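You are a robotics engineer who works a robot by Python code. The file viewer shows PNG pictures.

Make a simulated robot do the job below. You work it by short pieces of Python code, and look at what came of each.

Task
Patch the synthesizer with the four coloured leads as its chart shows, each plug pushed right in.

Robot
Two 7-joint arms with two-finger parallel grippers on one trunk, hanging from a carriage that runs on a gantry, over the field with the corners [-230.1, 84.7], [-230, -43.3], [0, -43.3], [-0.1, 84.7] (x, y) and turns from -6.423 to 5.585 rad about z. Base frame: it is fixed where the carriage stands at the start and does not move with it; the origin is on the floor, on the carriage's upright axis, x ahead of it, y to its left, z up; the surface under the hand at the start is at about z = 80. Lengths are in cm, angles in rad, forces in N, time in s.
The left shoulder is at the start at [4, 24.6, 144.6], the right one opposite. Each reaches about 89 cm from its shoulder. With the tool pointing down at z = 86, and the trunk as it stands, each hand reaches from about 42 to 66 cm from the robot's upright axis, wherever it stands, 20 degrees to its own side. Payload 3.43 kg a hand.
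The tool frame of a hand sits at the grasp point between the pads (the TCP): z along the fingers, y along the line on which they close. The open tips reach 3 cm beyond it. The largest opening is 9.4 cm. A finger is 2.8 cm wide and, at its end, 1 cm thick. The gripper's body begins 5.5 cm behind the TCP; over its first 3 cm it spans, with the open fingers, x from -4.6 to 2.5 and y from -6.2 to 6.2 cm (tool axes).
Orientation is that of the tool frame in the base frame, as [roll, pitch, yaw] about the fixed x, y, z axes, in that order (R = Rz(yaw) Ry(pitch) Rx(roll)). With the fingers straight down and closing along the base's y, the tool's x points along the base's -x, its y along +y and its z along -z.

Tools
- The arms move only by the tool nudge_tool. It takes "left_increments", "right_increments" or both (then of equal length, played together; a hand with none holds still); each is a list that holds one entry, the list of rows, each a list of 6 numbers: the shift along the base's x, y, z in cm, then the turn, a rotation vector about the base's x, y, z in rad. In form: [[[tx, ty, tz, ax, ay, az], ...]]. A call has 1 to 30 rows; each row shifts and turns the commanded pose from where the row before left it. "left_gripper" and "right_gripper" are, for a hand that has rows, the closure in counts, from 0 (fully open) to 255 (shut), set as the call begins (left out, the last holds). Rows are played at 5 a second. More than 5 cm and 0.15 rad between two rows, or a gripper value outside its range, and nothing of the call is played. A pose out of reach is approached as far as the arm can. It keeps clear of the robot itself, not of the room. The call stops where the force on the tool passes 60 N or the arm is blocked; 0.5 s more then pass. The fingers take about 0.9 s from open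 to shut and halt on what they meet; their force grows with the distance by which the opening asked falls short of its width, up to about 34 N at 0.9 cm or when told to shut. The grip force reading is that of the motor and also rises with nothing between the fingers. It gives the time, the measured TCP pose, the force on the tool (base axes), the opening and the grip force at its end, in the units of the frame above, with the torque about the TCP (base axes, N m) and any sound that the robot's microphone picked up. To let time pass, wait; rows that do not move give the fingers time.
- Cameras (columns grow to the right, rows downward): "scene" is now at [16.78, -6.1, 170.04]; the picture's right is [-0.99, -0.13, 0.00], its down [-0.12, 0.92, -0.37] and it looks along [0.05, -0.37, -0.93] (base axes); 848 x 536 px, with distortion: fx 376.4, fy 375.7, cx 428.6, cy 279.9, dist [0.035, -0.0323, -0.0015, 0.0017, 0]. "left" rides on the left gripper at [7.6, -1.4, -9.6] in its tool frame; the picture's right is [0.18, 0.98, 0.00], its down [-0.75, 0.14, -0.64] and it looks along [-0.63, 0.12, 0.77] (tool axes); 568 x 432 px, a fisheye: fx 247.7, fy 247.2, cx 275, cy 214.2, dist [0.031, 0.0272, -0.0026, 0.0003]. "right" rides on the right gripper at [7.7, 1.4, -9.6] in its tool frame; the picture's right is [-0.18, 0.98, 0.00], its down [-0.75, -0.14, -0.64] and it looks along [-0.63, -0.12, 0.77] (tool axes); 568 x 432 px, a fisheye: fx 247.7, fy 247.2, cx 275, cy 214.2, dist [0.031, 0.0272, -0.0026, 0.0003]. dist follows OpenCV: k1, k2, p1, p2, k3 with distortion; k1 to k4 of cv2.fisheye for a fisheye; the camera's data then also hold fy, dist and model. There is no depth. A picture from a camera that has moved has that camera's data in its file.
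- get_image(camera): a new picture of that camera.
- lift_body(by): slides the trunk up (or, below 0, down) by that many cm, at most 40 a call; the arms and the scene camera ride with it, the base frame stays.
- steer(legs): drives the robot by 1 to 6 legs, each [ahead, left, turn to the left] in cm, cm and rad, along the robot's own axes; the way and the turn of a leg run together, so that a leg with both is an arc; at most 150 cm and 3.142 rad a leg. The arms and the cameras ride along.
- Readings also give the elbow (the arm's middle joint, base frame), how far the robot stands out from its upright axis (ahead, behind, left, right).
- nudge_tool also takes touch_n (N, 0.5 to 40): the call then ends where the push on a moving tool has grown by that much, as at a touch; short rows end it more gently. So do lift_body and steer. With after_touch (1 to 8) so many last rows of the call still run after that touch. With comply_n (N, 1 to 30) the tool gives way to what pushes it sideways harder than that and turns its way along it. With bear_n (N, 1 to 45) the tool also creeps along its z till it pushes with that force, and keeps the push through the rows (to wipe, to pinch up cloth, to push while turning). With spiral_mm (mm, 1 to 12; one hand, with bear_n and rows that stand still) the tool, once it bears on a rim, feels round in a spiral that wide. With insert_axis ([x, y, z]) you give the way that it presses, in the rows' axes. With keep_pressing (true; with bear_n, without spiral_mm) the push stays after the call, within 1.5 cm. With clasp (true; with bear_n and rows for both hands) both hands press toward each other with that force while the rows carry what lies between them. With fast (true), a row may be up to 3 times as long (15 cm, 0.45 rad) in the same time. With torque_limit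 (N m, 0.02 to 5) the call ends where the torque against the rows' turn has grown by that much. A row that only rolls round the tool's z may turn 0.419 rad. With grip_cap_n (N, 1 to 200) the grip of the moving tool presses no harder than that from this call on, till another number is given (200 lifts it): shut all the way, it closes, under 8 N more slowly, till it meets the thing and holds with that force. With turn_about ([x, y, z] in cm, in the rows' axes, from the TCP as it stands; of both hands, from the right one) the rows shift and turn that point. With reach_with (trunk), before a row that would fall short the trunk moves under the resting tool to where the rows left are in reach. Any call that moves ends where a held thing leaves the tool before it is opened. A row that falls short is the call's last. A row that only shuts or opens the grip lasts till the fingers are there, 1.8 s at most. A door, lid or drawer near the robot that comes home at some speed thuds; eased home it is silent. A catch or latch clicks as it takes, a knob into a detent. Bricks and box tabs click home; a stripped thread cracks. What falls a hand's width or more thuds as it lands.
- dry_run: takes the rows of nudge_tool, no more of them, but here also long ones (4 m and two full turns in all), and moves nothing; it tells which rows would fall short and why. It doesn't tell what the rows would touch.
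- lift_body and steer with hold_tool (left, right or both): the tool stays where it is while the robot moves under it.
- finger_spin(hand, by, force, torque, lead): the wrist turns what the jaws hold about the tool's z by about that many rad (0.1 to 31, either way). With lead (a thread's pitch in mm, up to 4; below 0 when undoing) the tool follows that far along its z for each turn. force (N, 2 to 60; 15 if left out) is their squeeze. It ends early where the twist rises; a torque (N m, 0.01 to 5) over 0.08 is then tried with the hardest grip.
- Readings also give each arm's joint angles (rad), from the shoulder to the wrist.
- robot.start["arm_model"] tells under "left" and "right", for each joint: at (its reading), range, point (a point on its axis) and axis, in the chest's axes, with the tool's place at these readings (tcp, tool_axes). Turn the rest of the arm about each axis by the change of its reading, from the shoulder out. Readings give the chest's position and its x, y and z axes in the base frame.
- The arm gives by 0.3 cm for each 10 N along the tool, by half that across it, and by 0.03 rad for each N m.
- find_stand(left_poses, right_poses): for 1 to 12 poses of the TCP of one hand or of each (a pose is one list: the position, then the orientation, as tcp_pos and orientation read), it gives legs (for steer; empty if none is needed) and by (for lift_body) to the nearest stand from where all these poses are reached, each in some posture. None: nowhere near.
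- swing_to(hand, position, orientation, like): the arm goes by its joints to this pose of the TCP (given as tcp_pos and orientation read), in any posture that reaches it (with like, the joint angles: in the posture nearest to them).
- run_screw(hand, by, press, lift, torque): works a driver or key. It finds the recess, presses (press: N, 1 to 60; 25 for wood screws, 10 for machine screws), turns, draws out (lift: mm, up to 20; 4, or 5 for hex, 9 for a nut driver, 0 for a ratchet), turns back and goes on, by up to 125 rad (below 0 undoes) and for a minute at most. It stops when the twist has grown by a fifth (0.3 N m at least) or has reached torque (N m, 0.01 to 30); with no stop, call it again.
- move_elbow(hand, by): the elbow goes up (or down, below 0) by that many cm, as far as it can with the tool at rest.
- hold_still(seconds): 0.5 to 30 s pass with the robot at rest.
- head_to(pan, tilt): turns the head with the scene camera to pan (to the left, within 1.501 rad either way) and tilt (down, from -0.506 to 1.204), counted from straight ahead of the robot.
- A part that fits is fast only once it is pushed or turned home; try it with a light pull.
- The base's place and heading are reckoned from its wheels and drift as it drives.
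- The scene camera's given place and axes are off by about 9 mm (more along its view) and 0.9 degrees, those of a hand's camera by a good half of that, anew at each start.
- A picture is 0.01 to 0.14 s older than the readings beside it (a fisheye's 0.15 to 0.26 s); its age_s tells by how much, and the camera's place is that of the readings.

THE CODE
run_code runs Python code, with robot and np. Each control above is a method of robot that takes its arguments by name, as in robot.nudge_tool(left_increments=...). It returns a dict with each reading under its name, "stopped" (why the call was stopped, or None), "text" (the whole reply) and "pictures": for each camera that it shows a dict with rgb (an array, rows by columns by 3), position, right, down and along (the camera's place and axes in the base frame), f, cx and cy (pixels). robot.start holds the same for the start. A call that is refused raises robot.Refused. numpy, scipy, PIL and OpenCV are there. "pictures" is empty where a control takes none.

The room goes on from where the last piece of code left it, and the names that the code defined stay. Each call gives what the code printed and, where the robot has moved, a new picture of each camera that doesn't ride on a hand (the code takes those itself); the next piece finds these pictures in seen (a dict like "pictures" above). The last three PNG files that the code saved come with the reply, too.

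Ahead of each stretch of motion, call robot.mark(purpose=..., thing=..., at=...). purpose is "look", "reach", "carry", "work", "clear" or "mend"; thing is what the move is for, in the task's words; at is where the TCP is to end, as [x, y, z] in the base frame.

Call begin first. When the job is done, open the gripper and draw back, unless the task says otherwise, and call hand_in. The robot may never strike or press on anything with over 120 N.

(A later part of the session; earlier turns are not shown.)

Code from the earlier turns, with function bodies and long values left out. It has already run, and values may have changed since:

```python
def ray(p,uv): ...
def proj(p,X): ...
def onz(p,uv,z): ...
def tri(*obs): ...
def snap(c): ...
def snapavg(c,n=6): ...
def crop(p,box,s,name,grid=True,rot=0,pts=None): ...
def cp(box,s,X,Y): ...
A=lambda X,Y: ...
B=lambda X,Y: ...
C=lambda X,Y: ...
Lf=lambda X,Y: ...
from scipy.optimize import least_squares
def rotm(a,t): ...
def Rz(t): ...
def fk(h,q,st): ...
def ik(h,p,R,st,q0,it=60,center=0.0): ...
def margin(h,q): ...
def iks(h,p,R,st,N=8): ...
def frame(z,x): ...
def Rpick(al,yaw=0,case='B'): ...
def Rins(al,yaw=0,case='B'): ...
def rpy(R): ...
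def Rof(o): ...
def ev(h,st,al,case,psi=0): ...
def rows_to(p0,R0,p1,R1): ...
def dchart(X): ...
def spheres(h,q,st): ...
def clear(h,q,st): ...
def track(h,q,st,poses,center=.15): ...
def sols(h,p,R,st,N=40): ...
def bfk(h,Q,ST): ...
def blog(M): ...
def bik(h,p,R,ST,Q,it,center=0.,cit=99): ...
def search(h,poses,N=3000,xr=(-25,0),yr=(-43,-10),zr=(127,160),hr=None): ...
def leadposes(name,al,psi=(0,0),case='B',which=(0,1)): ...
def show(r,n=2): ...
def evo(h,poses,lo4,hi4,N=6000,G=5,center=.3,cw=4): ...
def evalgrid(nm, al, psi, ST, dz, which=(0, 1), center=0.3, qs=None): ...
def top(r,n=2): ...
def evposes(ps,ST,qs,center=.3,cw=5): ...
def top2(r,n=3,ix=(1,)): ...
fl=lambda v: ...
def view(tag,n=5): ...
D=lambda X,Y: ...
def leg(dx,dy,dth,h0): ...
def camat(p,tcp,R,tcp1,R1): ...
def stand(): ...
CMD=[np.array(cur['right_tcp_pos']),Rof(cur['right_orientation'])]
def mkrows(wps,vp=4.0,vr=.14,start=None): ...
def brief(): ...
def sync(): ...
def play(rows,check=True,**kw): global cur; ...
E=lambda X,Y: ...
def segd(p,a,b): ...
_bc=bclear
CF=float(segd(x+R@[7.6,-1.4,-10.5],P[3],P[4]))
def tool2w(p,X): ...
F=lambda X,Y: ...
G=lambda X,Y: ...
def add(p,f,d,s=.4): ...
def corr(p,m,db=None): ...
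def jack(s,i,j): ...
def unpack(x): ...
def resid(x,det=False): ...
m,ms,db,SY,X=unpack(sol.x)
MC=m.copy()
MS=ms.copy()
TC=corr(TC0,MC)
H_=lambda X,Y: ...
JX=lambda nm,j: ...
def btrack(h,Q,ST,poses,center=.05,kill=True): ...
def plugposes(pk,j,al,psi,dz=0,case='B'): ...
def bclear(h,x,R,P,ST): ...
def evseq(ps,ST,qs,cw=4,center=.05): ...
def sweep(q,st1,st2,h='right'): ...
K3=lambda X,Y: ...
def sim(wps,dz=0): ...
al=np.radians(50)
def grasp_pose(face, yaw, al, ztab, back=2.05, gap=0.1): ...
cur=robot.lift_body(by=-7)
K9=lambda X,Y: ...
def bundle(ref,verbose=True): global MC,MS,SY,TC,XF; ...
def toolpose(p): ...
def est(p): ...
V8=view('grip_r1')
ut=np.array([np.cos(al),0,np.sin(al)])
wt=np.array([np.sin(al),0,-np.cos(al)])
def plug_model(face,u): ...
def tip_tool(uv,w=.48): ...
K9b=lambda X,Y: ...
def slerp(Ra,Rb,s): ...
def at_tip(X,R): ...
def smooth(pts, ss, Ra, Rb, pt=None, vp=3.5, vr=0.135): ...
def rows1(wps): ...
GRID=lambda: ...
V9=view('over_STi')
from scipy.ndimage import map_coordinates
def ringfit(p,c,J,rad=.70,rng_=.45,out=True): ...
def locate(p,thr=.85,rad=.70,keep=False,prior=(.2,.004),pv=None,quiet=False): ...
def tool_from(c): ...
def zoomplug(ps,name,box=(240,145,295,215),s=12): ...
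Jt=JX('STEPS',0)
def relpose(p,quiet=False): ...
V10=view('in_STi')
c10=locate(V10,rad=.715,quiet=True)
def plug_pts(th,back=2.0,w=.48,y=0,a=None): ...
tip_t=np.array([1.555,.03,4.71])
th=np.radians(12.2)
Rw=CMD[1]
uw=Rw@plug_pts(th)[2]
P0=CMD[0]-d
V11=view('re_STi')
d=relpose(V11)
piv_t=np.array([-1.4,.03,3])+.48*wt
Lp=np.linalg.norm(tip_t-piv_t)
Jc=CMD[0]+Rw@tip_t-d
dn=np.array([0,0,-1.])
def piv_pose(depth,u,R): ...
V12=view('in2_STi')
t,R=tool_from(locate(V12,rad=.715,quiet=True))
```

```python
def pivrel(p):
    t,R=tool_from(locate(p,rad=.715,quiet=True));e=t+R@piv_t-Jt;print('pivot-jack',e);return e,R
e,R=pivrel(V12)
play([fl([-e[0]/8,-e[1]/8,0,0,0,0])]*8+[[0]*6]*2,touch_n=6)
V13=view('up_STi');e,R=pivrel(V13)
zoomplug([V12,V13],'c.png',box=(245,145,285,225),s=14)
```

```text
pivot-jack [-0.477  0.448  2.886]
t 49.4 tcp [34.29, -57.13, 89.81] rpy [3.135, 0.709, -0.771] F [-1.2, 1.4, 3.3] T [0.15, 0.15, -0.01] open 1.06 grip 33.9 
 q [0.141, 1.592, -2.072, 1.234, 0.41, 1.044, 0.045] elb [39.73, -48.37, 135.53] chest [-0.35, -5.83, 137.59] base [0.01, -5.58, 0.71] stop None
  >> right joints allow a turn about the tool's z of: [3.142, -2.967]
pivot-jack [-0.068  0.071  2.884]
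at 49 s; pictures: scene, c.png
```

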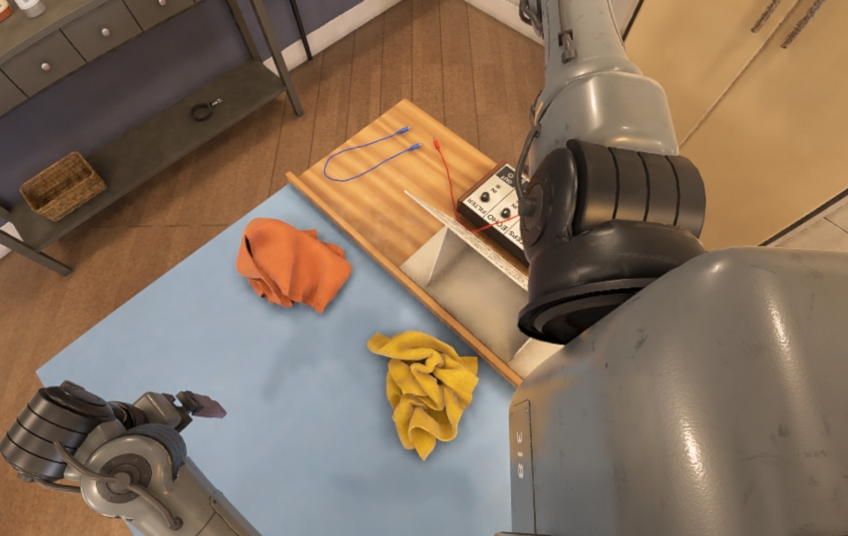

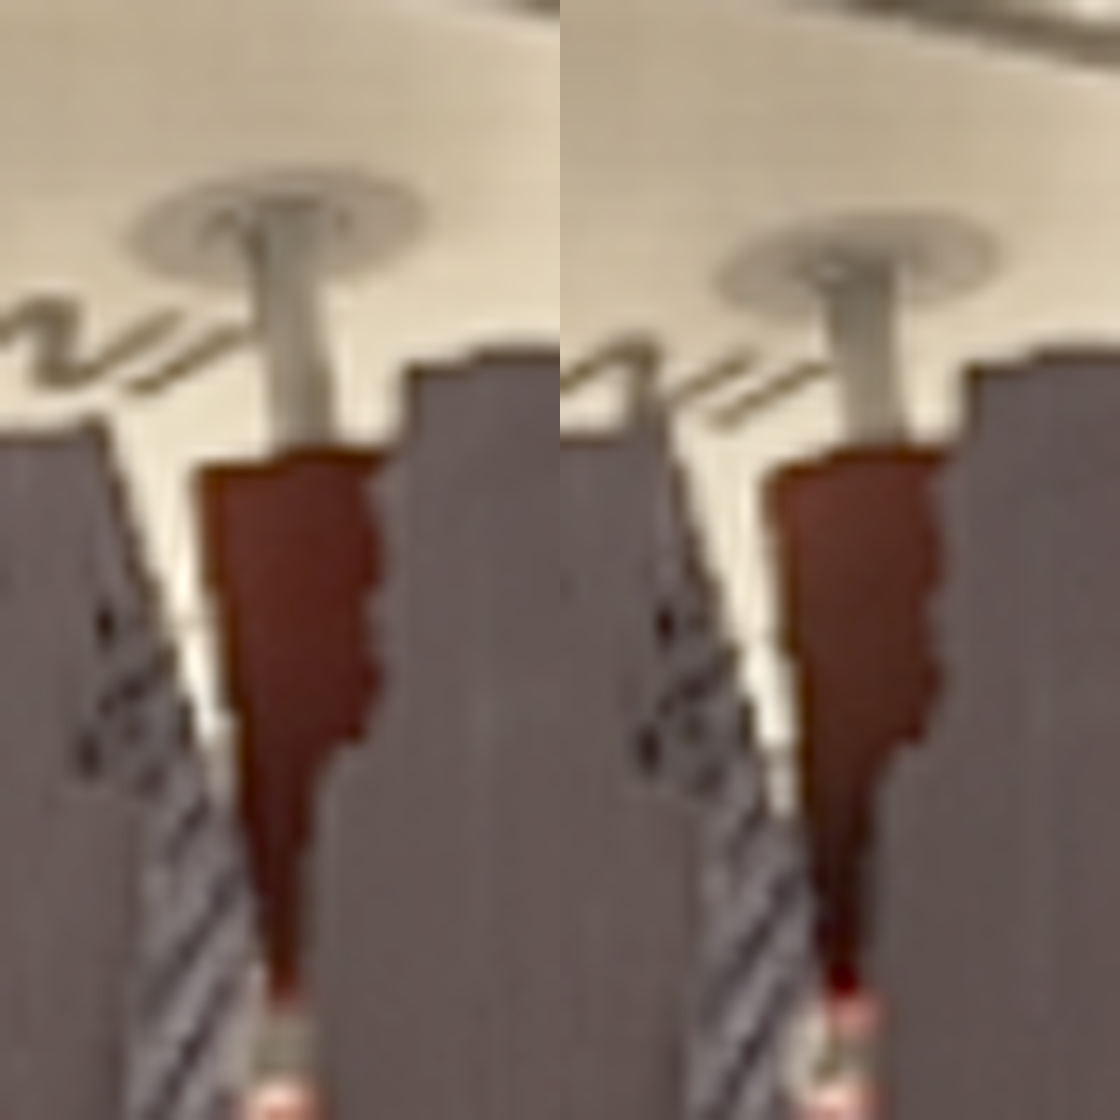

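```python
def push_rows(e,depth_to,steep=0.,v=.1):
    pv=CMD[0]+CMD[1]@piv_t;tgt=pv-e*[.5,.5,1]+[0,0,depth_to];n=int(np.ceil(np.linalg.norm(tgt-pv)/v));w=[]
    for s in np.linspace(0,1,n+1)[1:]:
        R=CMD[1]@rotm([0,1,0],steep*min(1,s*1.6));w.append((pv+(tgt-pv)*s-R@piv_t,R))
    return w
w=push_rows(e,1.88-.5,np.radians(7));print(w[-1][1][:,2],CMD[1][:,2])
play(rows1(w)+[[0]*6]*2,touch_n=16)
V14=view('home_STi');e,R=pivrel(V14)
crop(V14,(200,130,340,250),9,'a.png',rot=2,grid=False)
zoomplug([V13,V14],'c.png',box=(245,145,285,225),s=14)
```

```text
[-0.394  0.378 -0.838] [-0.465  0.446 -0.765]
t 53.2 tcp [34.34, -57.04, 89.13] rpy [3.138, 0.589, -0.776] F [0.3, 1.8, 13.2] T [0.38, 0.28, -0.06] open 1.06 grip 33.7 
 q [0.136, 1.644, -2.03, 1.344, 0.307, 0.876, -0.042] elb [39.67, -48.68, 137.34] chest [-0.3, -5.87, 137.59] base [0.01, -5.58, 0.71] stop None
  >> right joints allow a turn about the tool's z of: [3.316, -2.967]
  >> heard: snap
pivot-jack [ 0.072 -0.087  1.889]
at 53 s; pictures: scene, a.png, c.png
```

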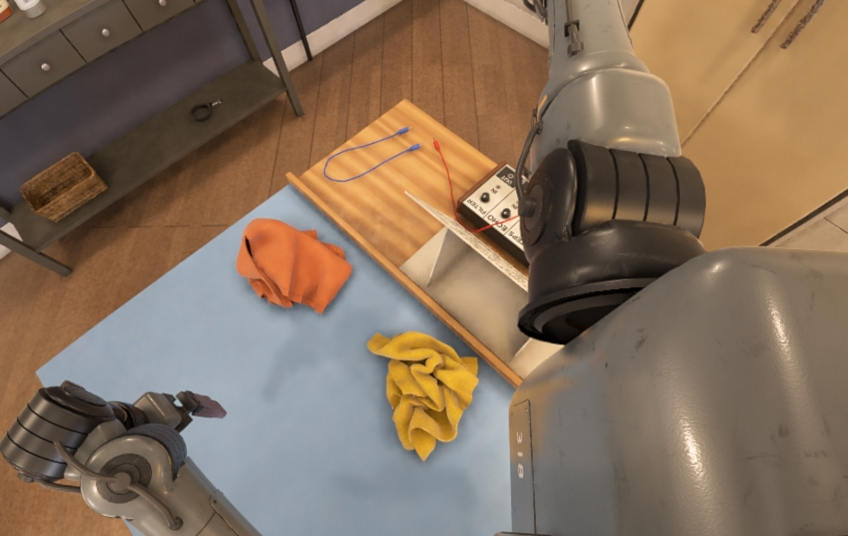

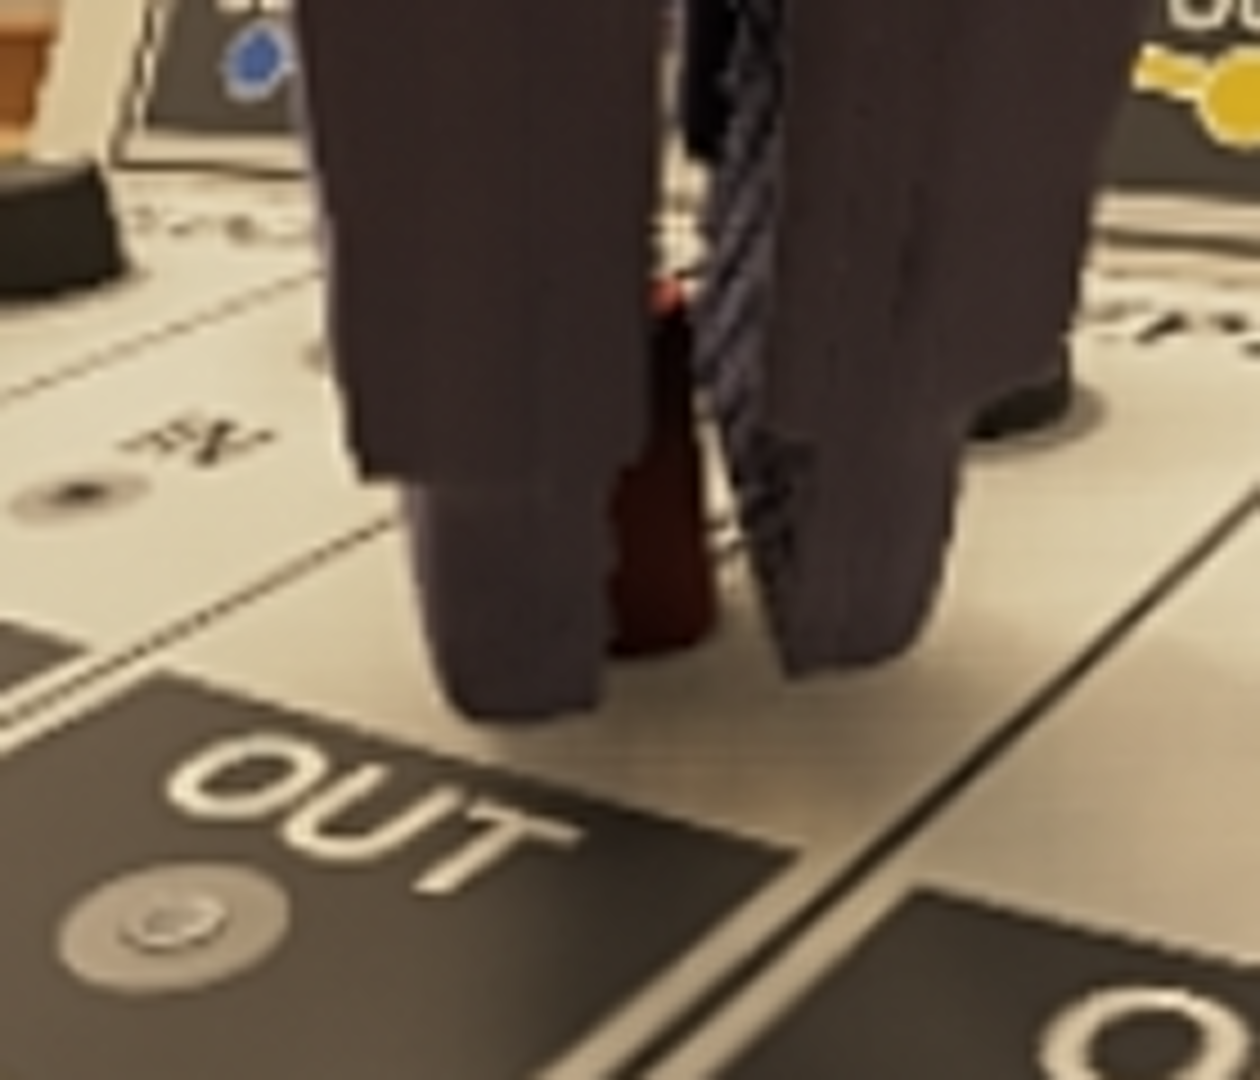

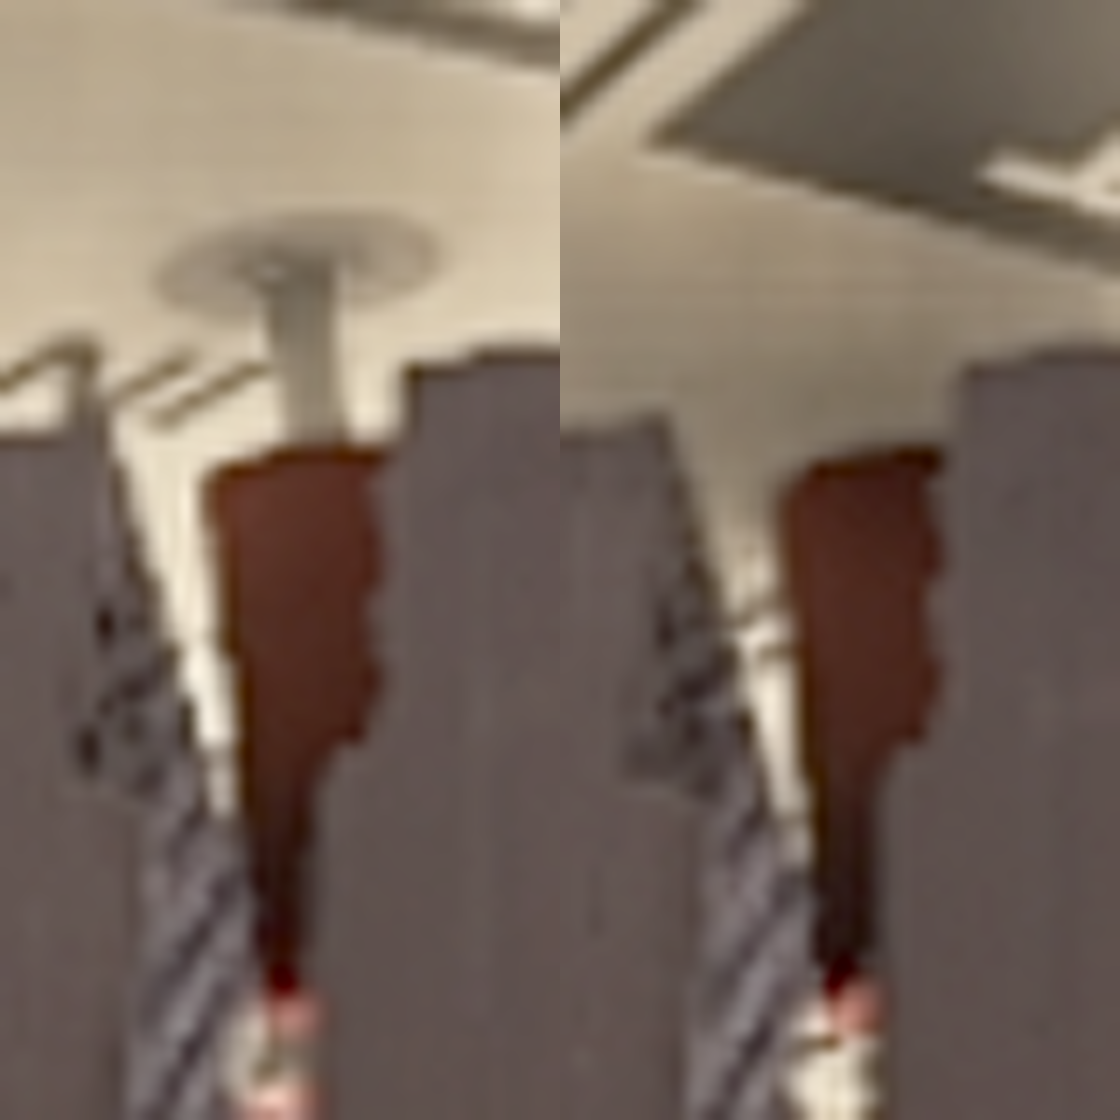

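```python
play([[-.02,.03,.2,0,0,0]]*2+[[0,0,.18,0,0,0]]+[[0]*6]*3,check=False)
V15=view('pull_STi');e,R=pivrel(V15)
print([l for l in cur['text'].split('\n') if 'mean' in l or 'right_wrist' in l])
S6=snapavg('scene');cs=corr(S6,MS)
crop(S6,(380,110,540,250),8,'a.png',pts=proj(cs,GRID()))
```

```text
t 54.5 tcp [34.3, -56.99, 89.18] rpy [3.135, 0.573, -0.773] F [1.0, -1.6, -1.6] T [-0.04, -0.01, 0.05] open 1.06 grip 34.0 
 q [0.134, 1.656, -2.018, 1.365, 0.286, 0.853, -0.058] elb [39.59, -48.73, 137.47] chest [-0.33, -5.85, 137.58] base [0.01, -5.58, 0.71] stop None
  >> right joints allow a turn about the tool's z of: [3.316, -2.967]
pivot-jack [ 0.048 -0.061  1.897]
['left_mean force: [-0.12, 0.49, 0.12]', 'right_wrist_force: [1.0, -1.6, -1.6]', 'right_mean force: [1.27, -1.41, -0.99]', 'right_wrist_torque: [-0.04, -0.01, 0.05]']
at 55 s; pictures: scene, a.png
```

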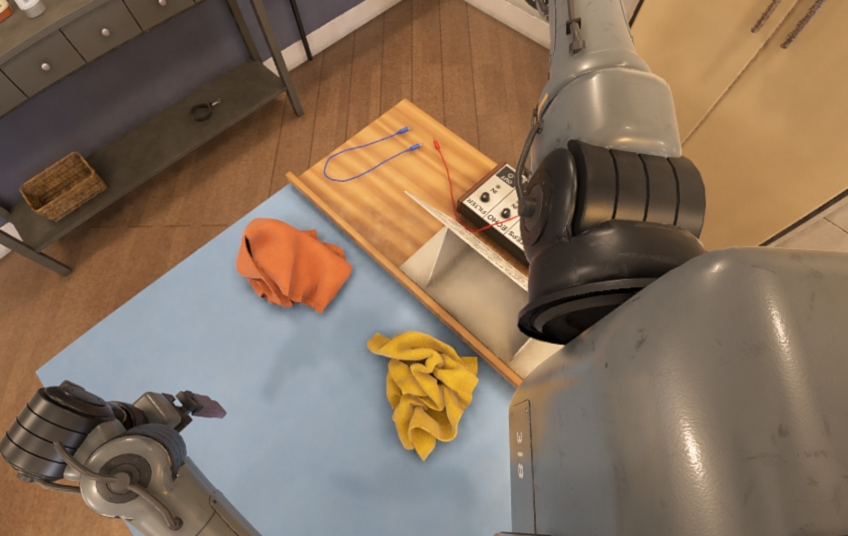

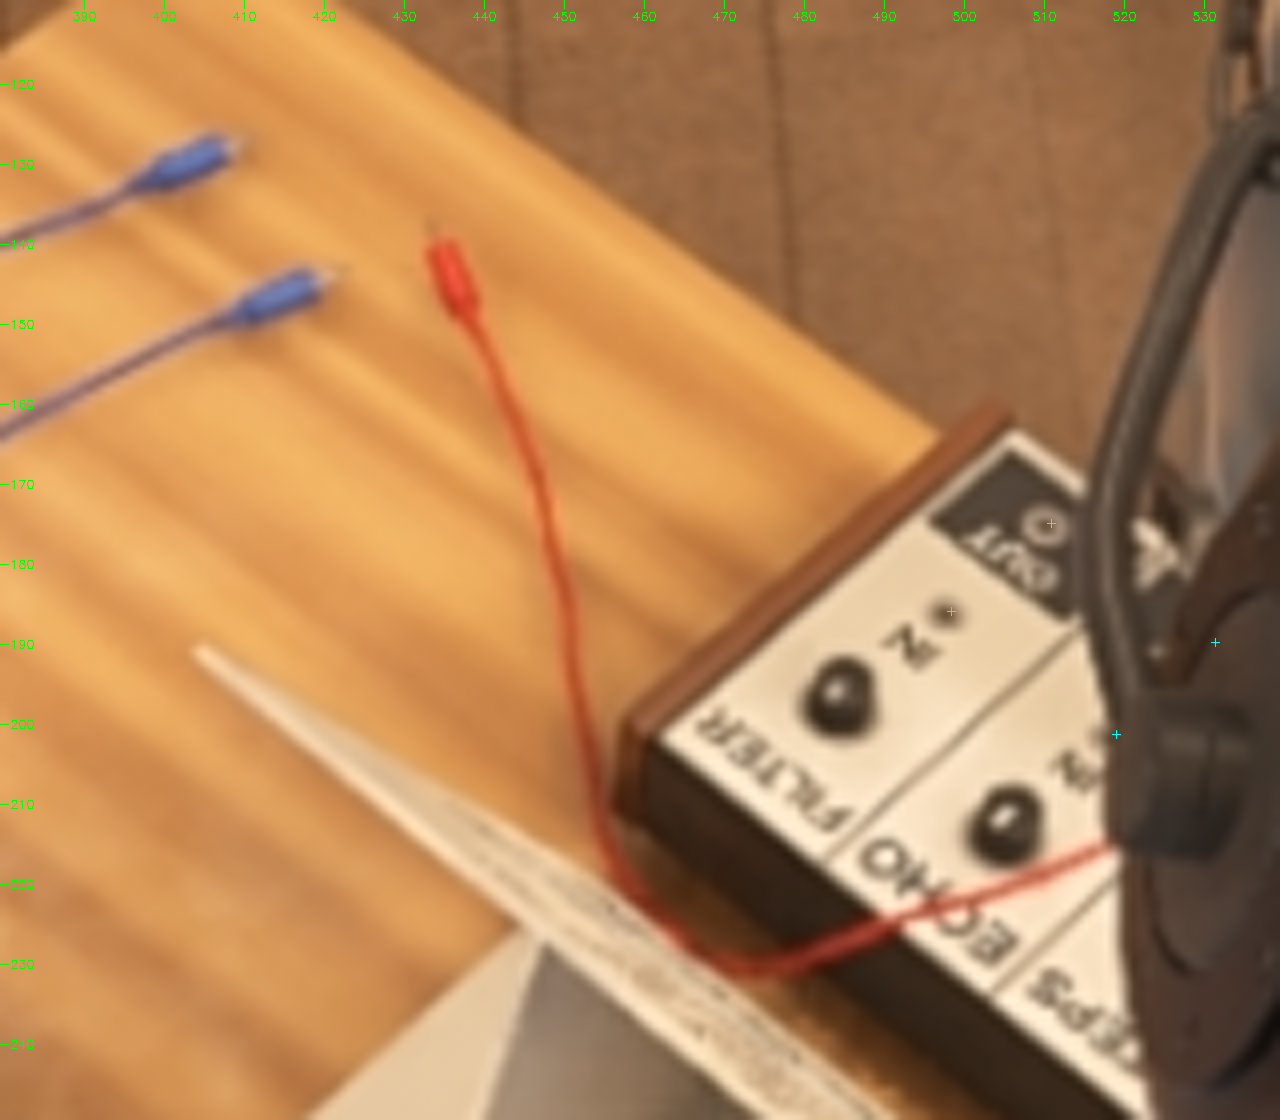

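```python
def bclear(h,x,R,P,ST):
    c=_bc(h,x,R,P,ST)
    d=segd(x+R@np.array([8.4,2.,-10.8]),P[:,3],P[:,4])-CF
    c[:,2]=np.minimum(c[:,2],d*2);c[:,0]=np.minimum(c[:,0],np.minimum(dchart(P[:,1])-9.5,dchart(P[:,0]-[0,0,5])-11))
    X=np.concatenate([P[:,4:7],np.stack([x+R@np.array(v) for v in [[-4.6,5,-5.5],[-4.6,-5,-5.5],[-4.6,5,-11],[-4.6,-5,-11],[9,2,-11.3]]],1)],1);r=np.array([6.5,5,4.5,0,0,0,0,2.3])
    ds=(np.linalg.norm(np.maximum(np.abs(X-[29.3,-54,83])-[21,9,3.2],0),axis=2)-r).min(1)
    dk=(np.linalg.norm(np.maximum(np.abs(X-[29.3,-50.3,84])-[17.6,1.1,3.7],0),axis=2)-r).min(1)
    c[:,1]=np.minimum(np.minimum(c[:,1]+2,ds),dk);return c
M8=lambda X,Y:cp((380,110),8,X,Y)
a=onz(cs,M8(440,242),80.62);b=onz(cs,M8(467,317),80.62);d=a-b;yaw=np.arctan2(d[0],-d[1]);print(a,yaw)
face=a
def exit_path(pg,Rg,zmid=97,h=5):
    R=CMD[1];c0=CMD[0]+R@[0,0,3];c1=pg+Rg@[0,0,3]+[0,0,h];out=c0-R[:,2]*2.5+np.r_[-R[:2,2]/np.linalg.norm(R[:2,2])*2,0]
    return c0,out,c1
for ad in[40,44,48]:
    pg,Rg=grasp_pose(face,yaw,np.radians(ad),80.0,2.2);c0,out,c1=exit_path(pg,Rg)
    wps=smooth([c0,out,out+[5,-2,5],[58,-59,96],c1],[0,0,.1,.7,1],CMD[1],Rg,np.array([0,0,3.]))
    print(ad,len(wps));sim(wps+[(pg,Rg)]);print(robot.dry_run(right_increments=[rows1(wps+[(pg,Rg)])])['text'])
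    R2=Rins(np.radians(ad),.8);sim(wps+[(pg,Rg),(pg+[0,0,12],Rg),(at_tip(JX('CLOCK',1)+[10,0,10],R2),R2),(at_tip(JX('CLOCK',1)-[0,0,1.4],R2),R2)])
```

```text
[ 71.064 -59.051  80.62 ] 1.0335478472620698
40 15
sim ok True margin [0.53] clear chart/table/self [[11.7  7.  20.3]] sv [0.15] q [ 0.05  1.42 -1.3   1.09 -0.02 -0.32 -0.47]
every row is in reach
sim ok False margin [0.] clear chart/table/self [[11.7  5.3 20.2]] sv [0.09] q [ 0.95  1.78 -2.57  1.36  0.11  1.16 -0.39]
44 15
sim ok True margin [0.53] clear chart/table/self [[10.6  6.2 19.3]] sv [0.15] q [ 0.07  1.41 -1.35  1.11  0.04 -0.42 -0.47]
every row is in reach
sim ok False margin [0.] clear chart/table/self [[10.6  5.2 19.2]] sv [0.09] q [ 0.79  1.74 -2.57  1.41  0.37  1.05 -0.22]
48 15
sim ok True margin [0.52] clear chart/table/self [[ 9.2  5.6 18.2]] sv [0.15] q [ 0.08  1.39 -1.4   1.12  0.1  -0.51 -0.47]
every row is in reach
sim ok False margin [0.] clear chart/table/self [[ 9.2  5.3 18.2]] sv [0.08] q [ 0.29  1.51 -2.57  1.32  1.    0.81  0.17]
at 55 s; pictures: scene
```

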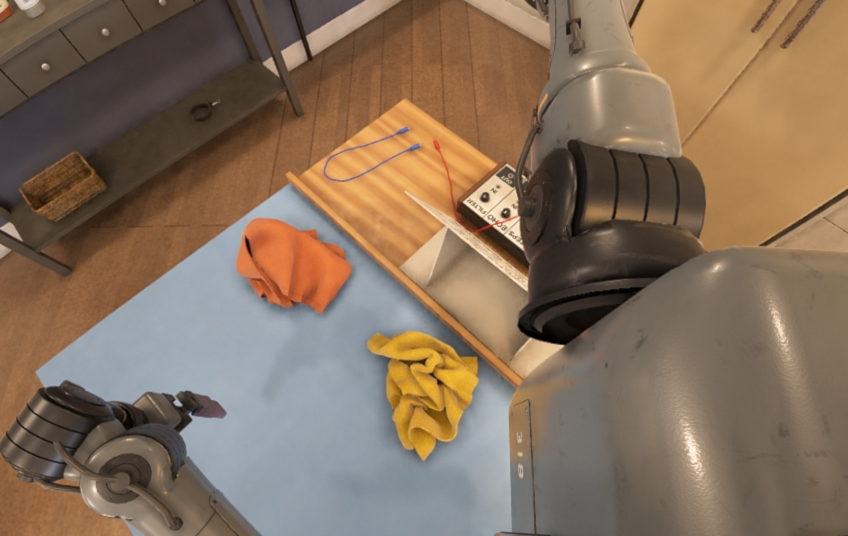

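```python
pg,Rg=grasp_pose(face,yaw,al,80.0,2.2);c0,out,c1=exit_path(pg,Rg)
wps=smooth([c0,out,out+[5,-2,5],[58,-59,96],c1],[0,0,.1,.7,1],CMD[1],Rg,np.array([0,0,3.]))
ok,cc=sim(wps+[(pg,Rg)]);assert ok and cc.min()>3
robot.mark(purpose='clear',thing='red plug in STEPS IN',at=fl(wps[1][0]))
play([[0]*6],right_gripper=175,check=False)
V16=view('rel_STi')
robot.mark(purpose='reach',thing='red lead, second plug',at=fl(pg))
play(rows1(wps))
V17=view('pre_r2');crop(V17,(200,130,340,270),9,'c.png');crop(V16,(200,130,340,250),7,'a.png',rot=2,grid=False)
```

```text
sim ok True margin [0.52] clear chart/table/self [[ 8.6  5.4 17.7]] sv [0.15] q [ 0.09  1.38 -1.42  1.12  0.13 -0.55 -0.48]
t 55.4 tcp [34.15, -57.04, 89.19] rpy [3.135, 0.573, -0.773] F [-0.6, 1.0, 0.4] T [0.03, 0.01, 0.03] open 2.96 grip 0.2 
 q [0.134, 1.658, -2.016, 1.368, 0.284, 0.852, -0.059] elb [39.83, -48.47, 137.53] chest [-0.34, -5.84, 137.59] base [0.01, -5.58, 0.71] stop None
  >> right joints allow a turn about the tool's z of: [3.316, -2.967]
t 58.9 tcp [67.98, -57.09, 88.04] rpy [-3.136, -0.878, -0.543] F [-0.3, 0.2, 0.5] T [-0.01, 0.02, 0.03] open 2.96 grip 0.0 
 q [0.073, 1.538, -1.4, 1.309, 0.108, -0.586, -0.457] elb [41.29, -47.0, 133.47] chest [-0.35, -5.84, 137.6] base [0.0, -5.57, 0.71] stop None
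  >> right joints allow a turn about the tool's z of: [3.491, -2.443]
at 59 s; pictures: scene, c.png, a.png
```

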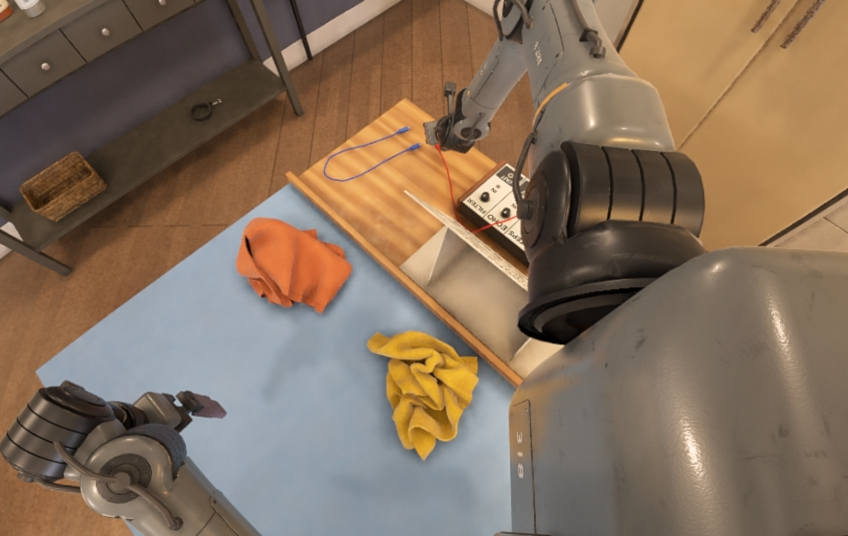

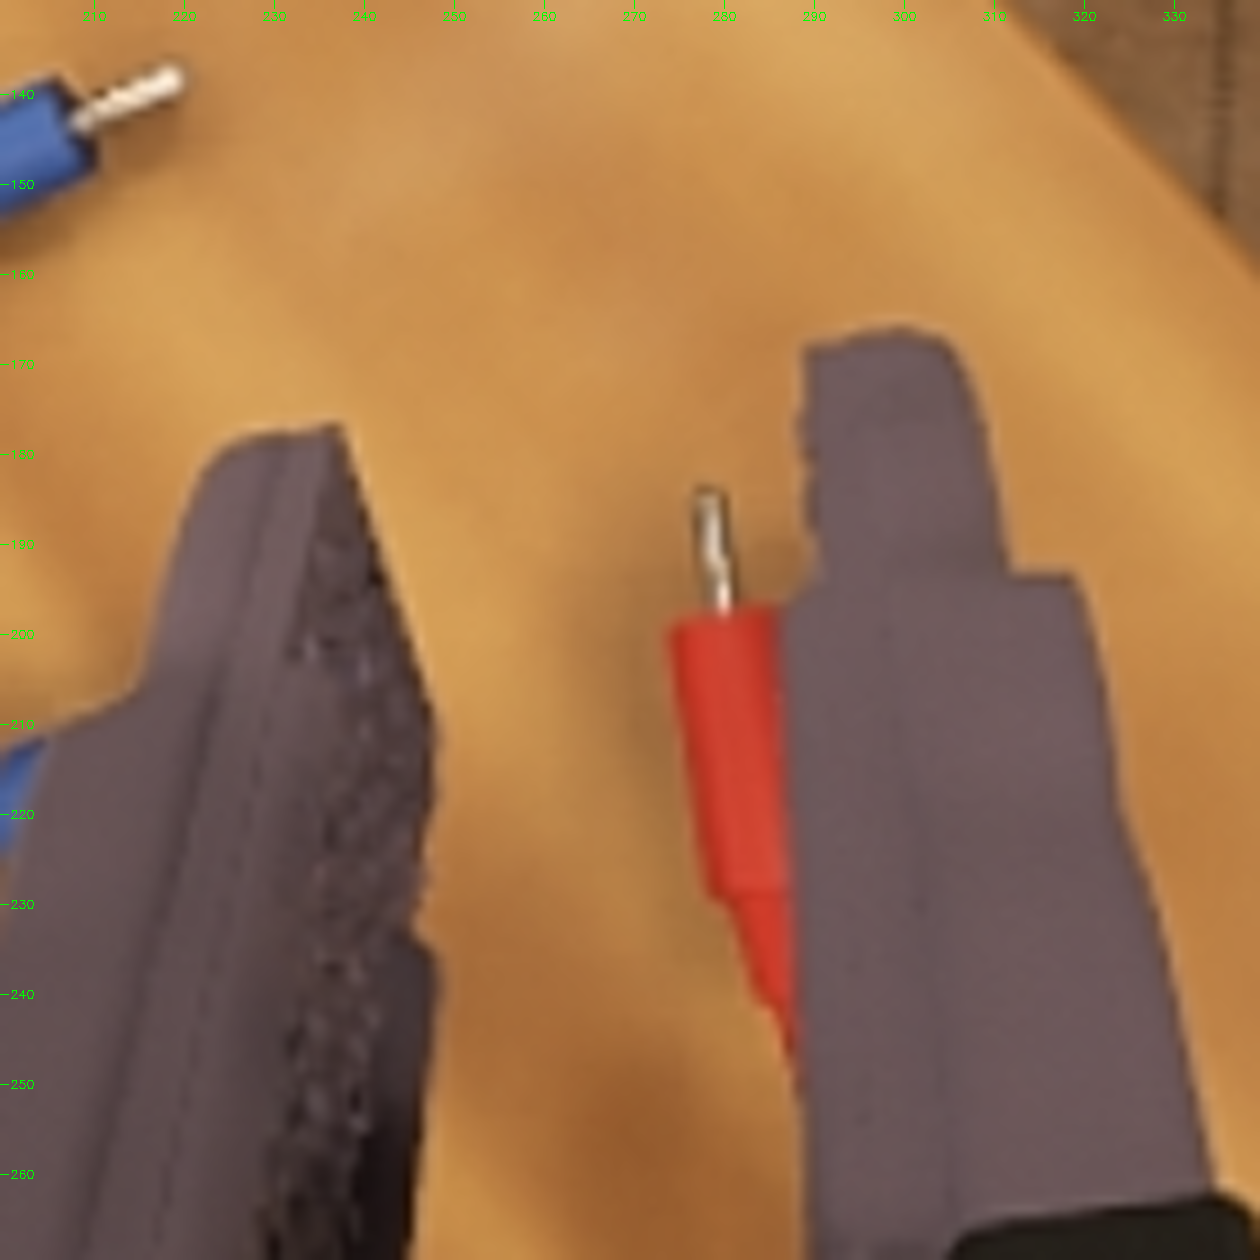

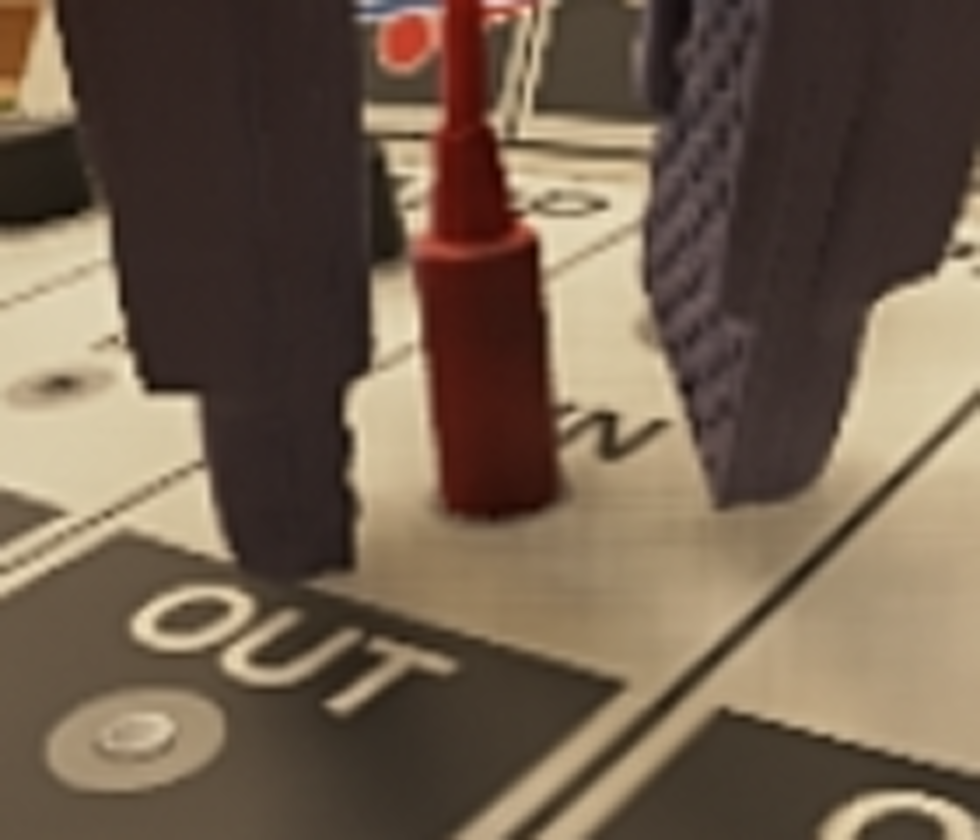

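```python
ZT=80.0
def fitplug(p,pts):
    c=corr(p,MC);L={'tip':(1.3,0),'fl':(0,-.6),'fr':(0,.6),'rl':(-2.6,-.6),'rr':(-2.6,.6),'end':(-3.62,0)}
    W={k:onz(c,v,ZT+.6)[:2] for k,v in pts.items()}
    def f(x):
        u=np.array([np.sin(x[2]),-np.cos(x[2])]);y=np.array([u[1],-u[0]])
        return np.concatenate([x[:2]+L[k][0]*u+L[k][1]*y-W[k] for k in W])
    s=min((least_squares(f,np.r_[W['tip'],a]) for a in(-2,0,2)),key=lambda s:s.cost);print('plug',s.x,'res',np.abs(s.fun).max().round(2))
    return np.r_[s.x[:2],ZT+.6],s.x[2]
def pick(p,face,yaw,back=2.2,grip=180,mid=2.5):
    CMD[0],CMD[1]=toolpose(p)
    pg,Rg=grasp_pose(face,yaw,al,ZT,back=back,gap=0)
    ok,cc=sim([(pg,Rg)]);assert ok and cc.min()>MINC
    rows=mkrows([(pg+[0,0,mid],Rg,2),(pg+[0,0,.45],Rg,1.1),(pg+[0,0,-.6],Rg,.08)])+[[0,0,.08,0,0,0]]
    play(rows,touch_n=3,after_touch=1,right_gripper=grip)
    Va=view('at',3);CMD[0],CMD[1]=est(Va);print('over planned',CMD[0]-pg)
    assert abs(CMD[0][2]-pg[2])<.45
    play([[0]*6],right_gripper=255,check=False)
    return Va,view('grip')
MINC=2
face,yaw=fitplug(V17,{'tip':K9b(709,485),'fl':K9b(667,627),'rl':K9b(709,897)})
Va,Vg=pick(V17,face,yaw)
zoomplug([Va,Vg],'c.png',box=(235,145,295,235),s=11)
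```

```text
plug [ 70.699 -58.818   1.064] res 0.03
sim ok True margin [1.1] clear chart/table/self [[ 8.5  4.9 18.2]] sv [0.42] q [ 0.06  1.38 -1.41  1.13  0.17 -0.55 -0.5 ]
t 64.0 tcp [67.43, -57.29, 83.0] rpy [3.14, -0.872, -0.503] F [0.4, -0.9, 0.5] T [0.01, 0.03, -0.03] open 2.67 grip 0.0 
 q [0.052, 1.388, -1.412, 1.133, 0.173, -0.541, -0.504] elb [40.38, -46.14, 128.54] chest [-0.34, -5.84, 137.59] base [0.01, -5.58, 0.71] stop None
  >> right joints allow a turn about the tool's z of: [6.283, -2.618]
  >> a touch in row 14; it went on from row 19
over planned [-0.03  -0.201  0.04 ]
t 64.7 tcp [67.42, -57.3, 82.98] rpy [3.138, -0.872, -0.502] F [-0.3, 0.3, 0.6] T [-0.02, 0.01, 0.03] open 1.06 grip 34.3 
 q [0.052, 1.386, -1.412, 1.131, 0.175, -0.541, -0.504] elb [40.38, -46.14, 128.54] chest [-0.34, -5.84, 137.59] base [0.01, -5.58, 0.71] stop None
  >> right joints allow a turn about the tool's z of: [6.283, -2.618]
at 65 s; pictures: scene, c.png
```

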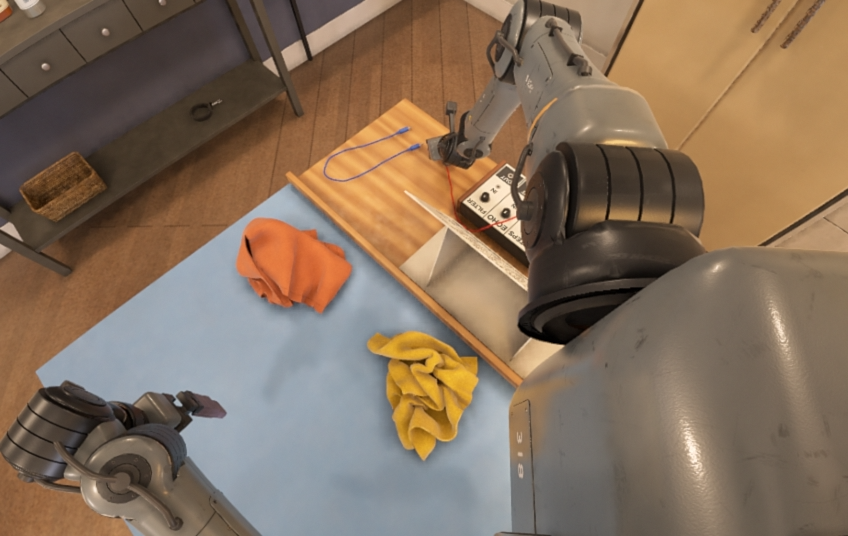

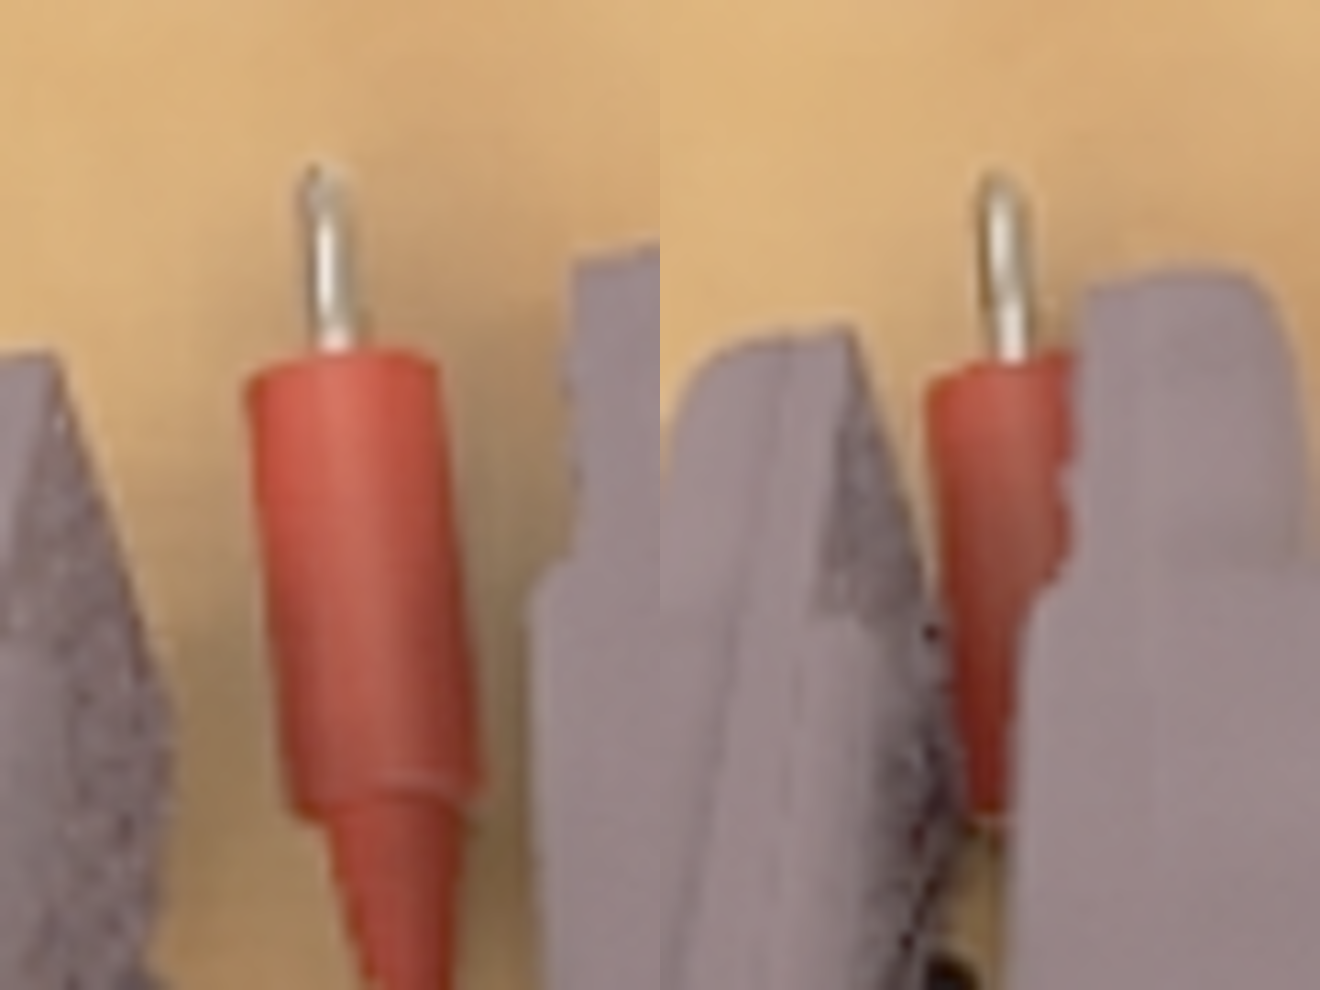

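```python
def profile(p,u0,v0=150,v1=186,slope=.115):
    vs=np.arange(v0,v1);us=u0+(vs-157)*slope
    print('v',vs.tolist())
    for ch in range(3):print('  ',map_coordinates(p['rgb'][:,:,ch].astype(float),[vs,us],order=1).round().astype(int).tolist())
profile(Vg,265)
tip_t=plug_pts(0,1.8)[0];Jt=JX('CLOCK',1)
for dz in[6,9]:
  for psi in[.6,.8,1.0]:
    Ri=Rins(al,psi);t0_=CMD[0]+CMD[1]@tip_t+[0,0,dz]
    wps=smooth([t0_,[63,-55,93],[45,-49,94],[28,-48,93],[18,-50,91.5],Jt+[0,2,3.5],Jt+[0,0,1.2]],[0,.25,.8,1,1,1,1],CMD[1],Ri)
    print(dz,psi,len(wps));sim(wps+[(at_tip(Jt-[0,0,1.4],Ri),Ri)],dz)
```

```text
v [150, 151, 152, 153, 154, 155, 156, 157, 158, 159, 160, 161, 162, 163, 164, 165, 166, 167, 168, 169, 170, 171, 172, 173, 174, 175, 176, 177, 178, 179, 180, 181, 182, 183, 184, 185]
   [193, 194, 195, 194, 194, 193, 195, 194, 193, 192, 170, 148, 144, 158, 169, 180, 176, 167, 155, 145, 140, 144, 162, 186, 187, 187, 186, 175, 129, 140, 141, 139, 137, 132, 127, 125]
   [133, 135, 136, 135, 135, 134, 136, 136, 136, 138, 122, 109, 113, 131, 145, 161, 158, 149, 137, 125, 119, 124, 142, 167, 170, 164, 152, 118, 51, 51, 50, 50, 50, 48, 46, 46]
   [73, 74, 75, 75, 75, 75, 77, 77, 78, 82, 74, 70, 81, 103, 118, 135, 136, 128, 116, 103, 97, 101, 121, 147, 152, 148, 134, 102, 36, 38, 36, 37, 37, 36, 35, 34]
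6 0.6 22
sim ok True margin [0.02] clear chart/table/self [[13.   9.1 18.6]] sv [0.05] q [-0.77  0.93 -1.43  0.41  1.26  1.06  0.76]
6 0.8 22
sim ok True margin [0.38] clear chart/table/self [[13.   9.2 18.6]] sv [0.11] q [-0.51  1.14 -1.89  0.76  1.09  0.85  0.44]
6 1.0 22
sim ok True margin [0.61] clear chart/table/self [[12.6  7.3 18.6]] sv [0.18] q [-0.31  1.31 -1.92  1.07  0.59  0.85 -0.1 ]
9 0.6 22
sim ok True margin [0.22] clear chart/table/self [[13.5  9.9 18.7]] sv [0.09] q [-0.74  0.87 -1.26  0.36  0.99  1.22  0.55]
9 0.8 21
sim ok True margin [0.49] clear chart/table/self [[13.3  9.3 18.8]] sv [0.11] q [-0.58  1.05 -1.66  0.62  0.94  0.98  0.37]
9 1.0 21
sim ok True margin [0.72] clear chart/table/self [[12.6  7.3 18.8]] sv [0.2] q [-0.38  1.22 -1.78  0.94  0.52  0.9  -0.11]
at 65 s; pictures: none, as the robot has not moved
```

```python
Ri=Rins(al,.95)
robot.mark(purpose='carry',thing='red plug to CLOCK OUT',at=fl(at_tip(Jt,Ri)))
cur=robot.lift_body(by=6);sync();brief()
Vl=view('lifted',3);CMD[0],CMD[1]=est(Vl);t0_=CMD[0]+CMD[1]@tip_t
wps=smooth([t0_,[63,-55,93],[45,-49,94],[28,-48,93],[18,-50,91.5],Jt+[0,2,3.5],Jt+[0,0,1.2]],[0,.25,.8,1,1,1,1],CMD[1],Ri)
ok,cc=sim(wps);assert ok and cc.min()>3
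play(rows1(wps))
Vo=view('over_CLo');d=relpose(Vo)
crop(Vo,(0,0,568,432),2.5,'a.png',pts=proj(corr(Vo,MC),GRID()),rot=2,grid=False)
zoomplug([Vg,Vl,Vo],'c.png',box=(245,140,285,225),s=13);profile(Vo,264.7)
```

```text
t 66.0 tcp [67.39, -57.3, 88.97] rpy [3.138, -0.872, -0.502] F [0.4, -0.4, -0.6] T [0.02, -0.02, -0.02] open 1.06 grip 34.1 
 q [0.045, 1.384, -1.403, 1.131, 0.175, -0.541, -0.508] elb [40.66, -46.02, 134.48] chest [-0.42, -5.72, 143.67] base [0.01, -5.58, 0.71] stop None
sim ok True margin [0.58] clear chart/table/self [[12.9  9.2 18.6]] sv [0.16] q [-0.32  1.36 -1.97  1.11  0.7   0.84 -0.02]
t 71.0 tcp [21.25, -61.47, 91.59] rpy [-3.137, 0.699, -0.617] F [-0.2, 0.0, 0.0] T [-0.02, -0.01, -0.01] open 1.06 grip 34.2 
 q [-0.353, 1.367, -1.918, 1.133, 0.674, 0.841, -0.049] elb [36.45, -49.51, 134.93] chest [-0.41, -5.72, 143.68] base [0.01, -5.58, 0.71] stop None
  >> right joints allow a turn about the tool's z of: [3.316, -3.316]
rings [('OSo', 0.96), ('CLi', 0.94), ('CLo', 0.97), ('AMi', 0.99), ('AMo', 0.99), ('STo', 0.99)] rms 0.12 shift [-0.124 -0.097  0.04 ] [-0.004  0.001 -0.002]
tip-jack [-0.173  0.058  1.507] axis [ 0.001  0.005 -1.   ]
v [150, 151, 152, 153, 154, 155, 156, 157, 158, 159, 160, 161, 162, 163, 164, 165, 166, 167, 168, 169, 170, 171, 172, 173, 174, 175, 176, 177, 178, 179, 180, 181, 182, 183, 184, 185]
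   [144, 164, 130, 109, 107, 108, 110, 110, 109, 106, 106, 104, 95, 86, 87, 89, 89, 89, 89, 89, 88, 86, 83, 81, 77, 77, 72, 52, 36, 41, 41, 41, 39, 38, 36, 36]
   [129, 147, 113, 91, 89, 92, 94, 94, 93, 89, 90, 87, 79, 70, 70, 72, 72, 72, 72, 71, 70, 69, 65, 64, 60, 60, 53, 30, 10, 12, 12, 13, 11, 11, 10, 9]
   [103, 122, 88, 71, 70, 73, 74, 74, 74, 69, 68, 64, 56, 48, 48, 50, 49, 50, 50, 49, 49, 46, 44, 43, 40, 41, 36, 18, 2, 7, 7, 7, 7, 6, 6, 6]
at 71 s; pictures: scene, a.png, c.png
```

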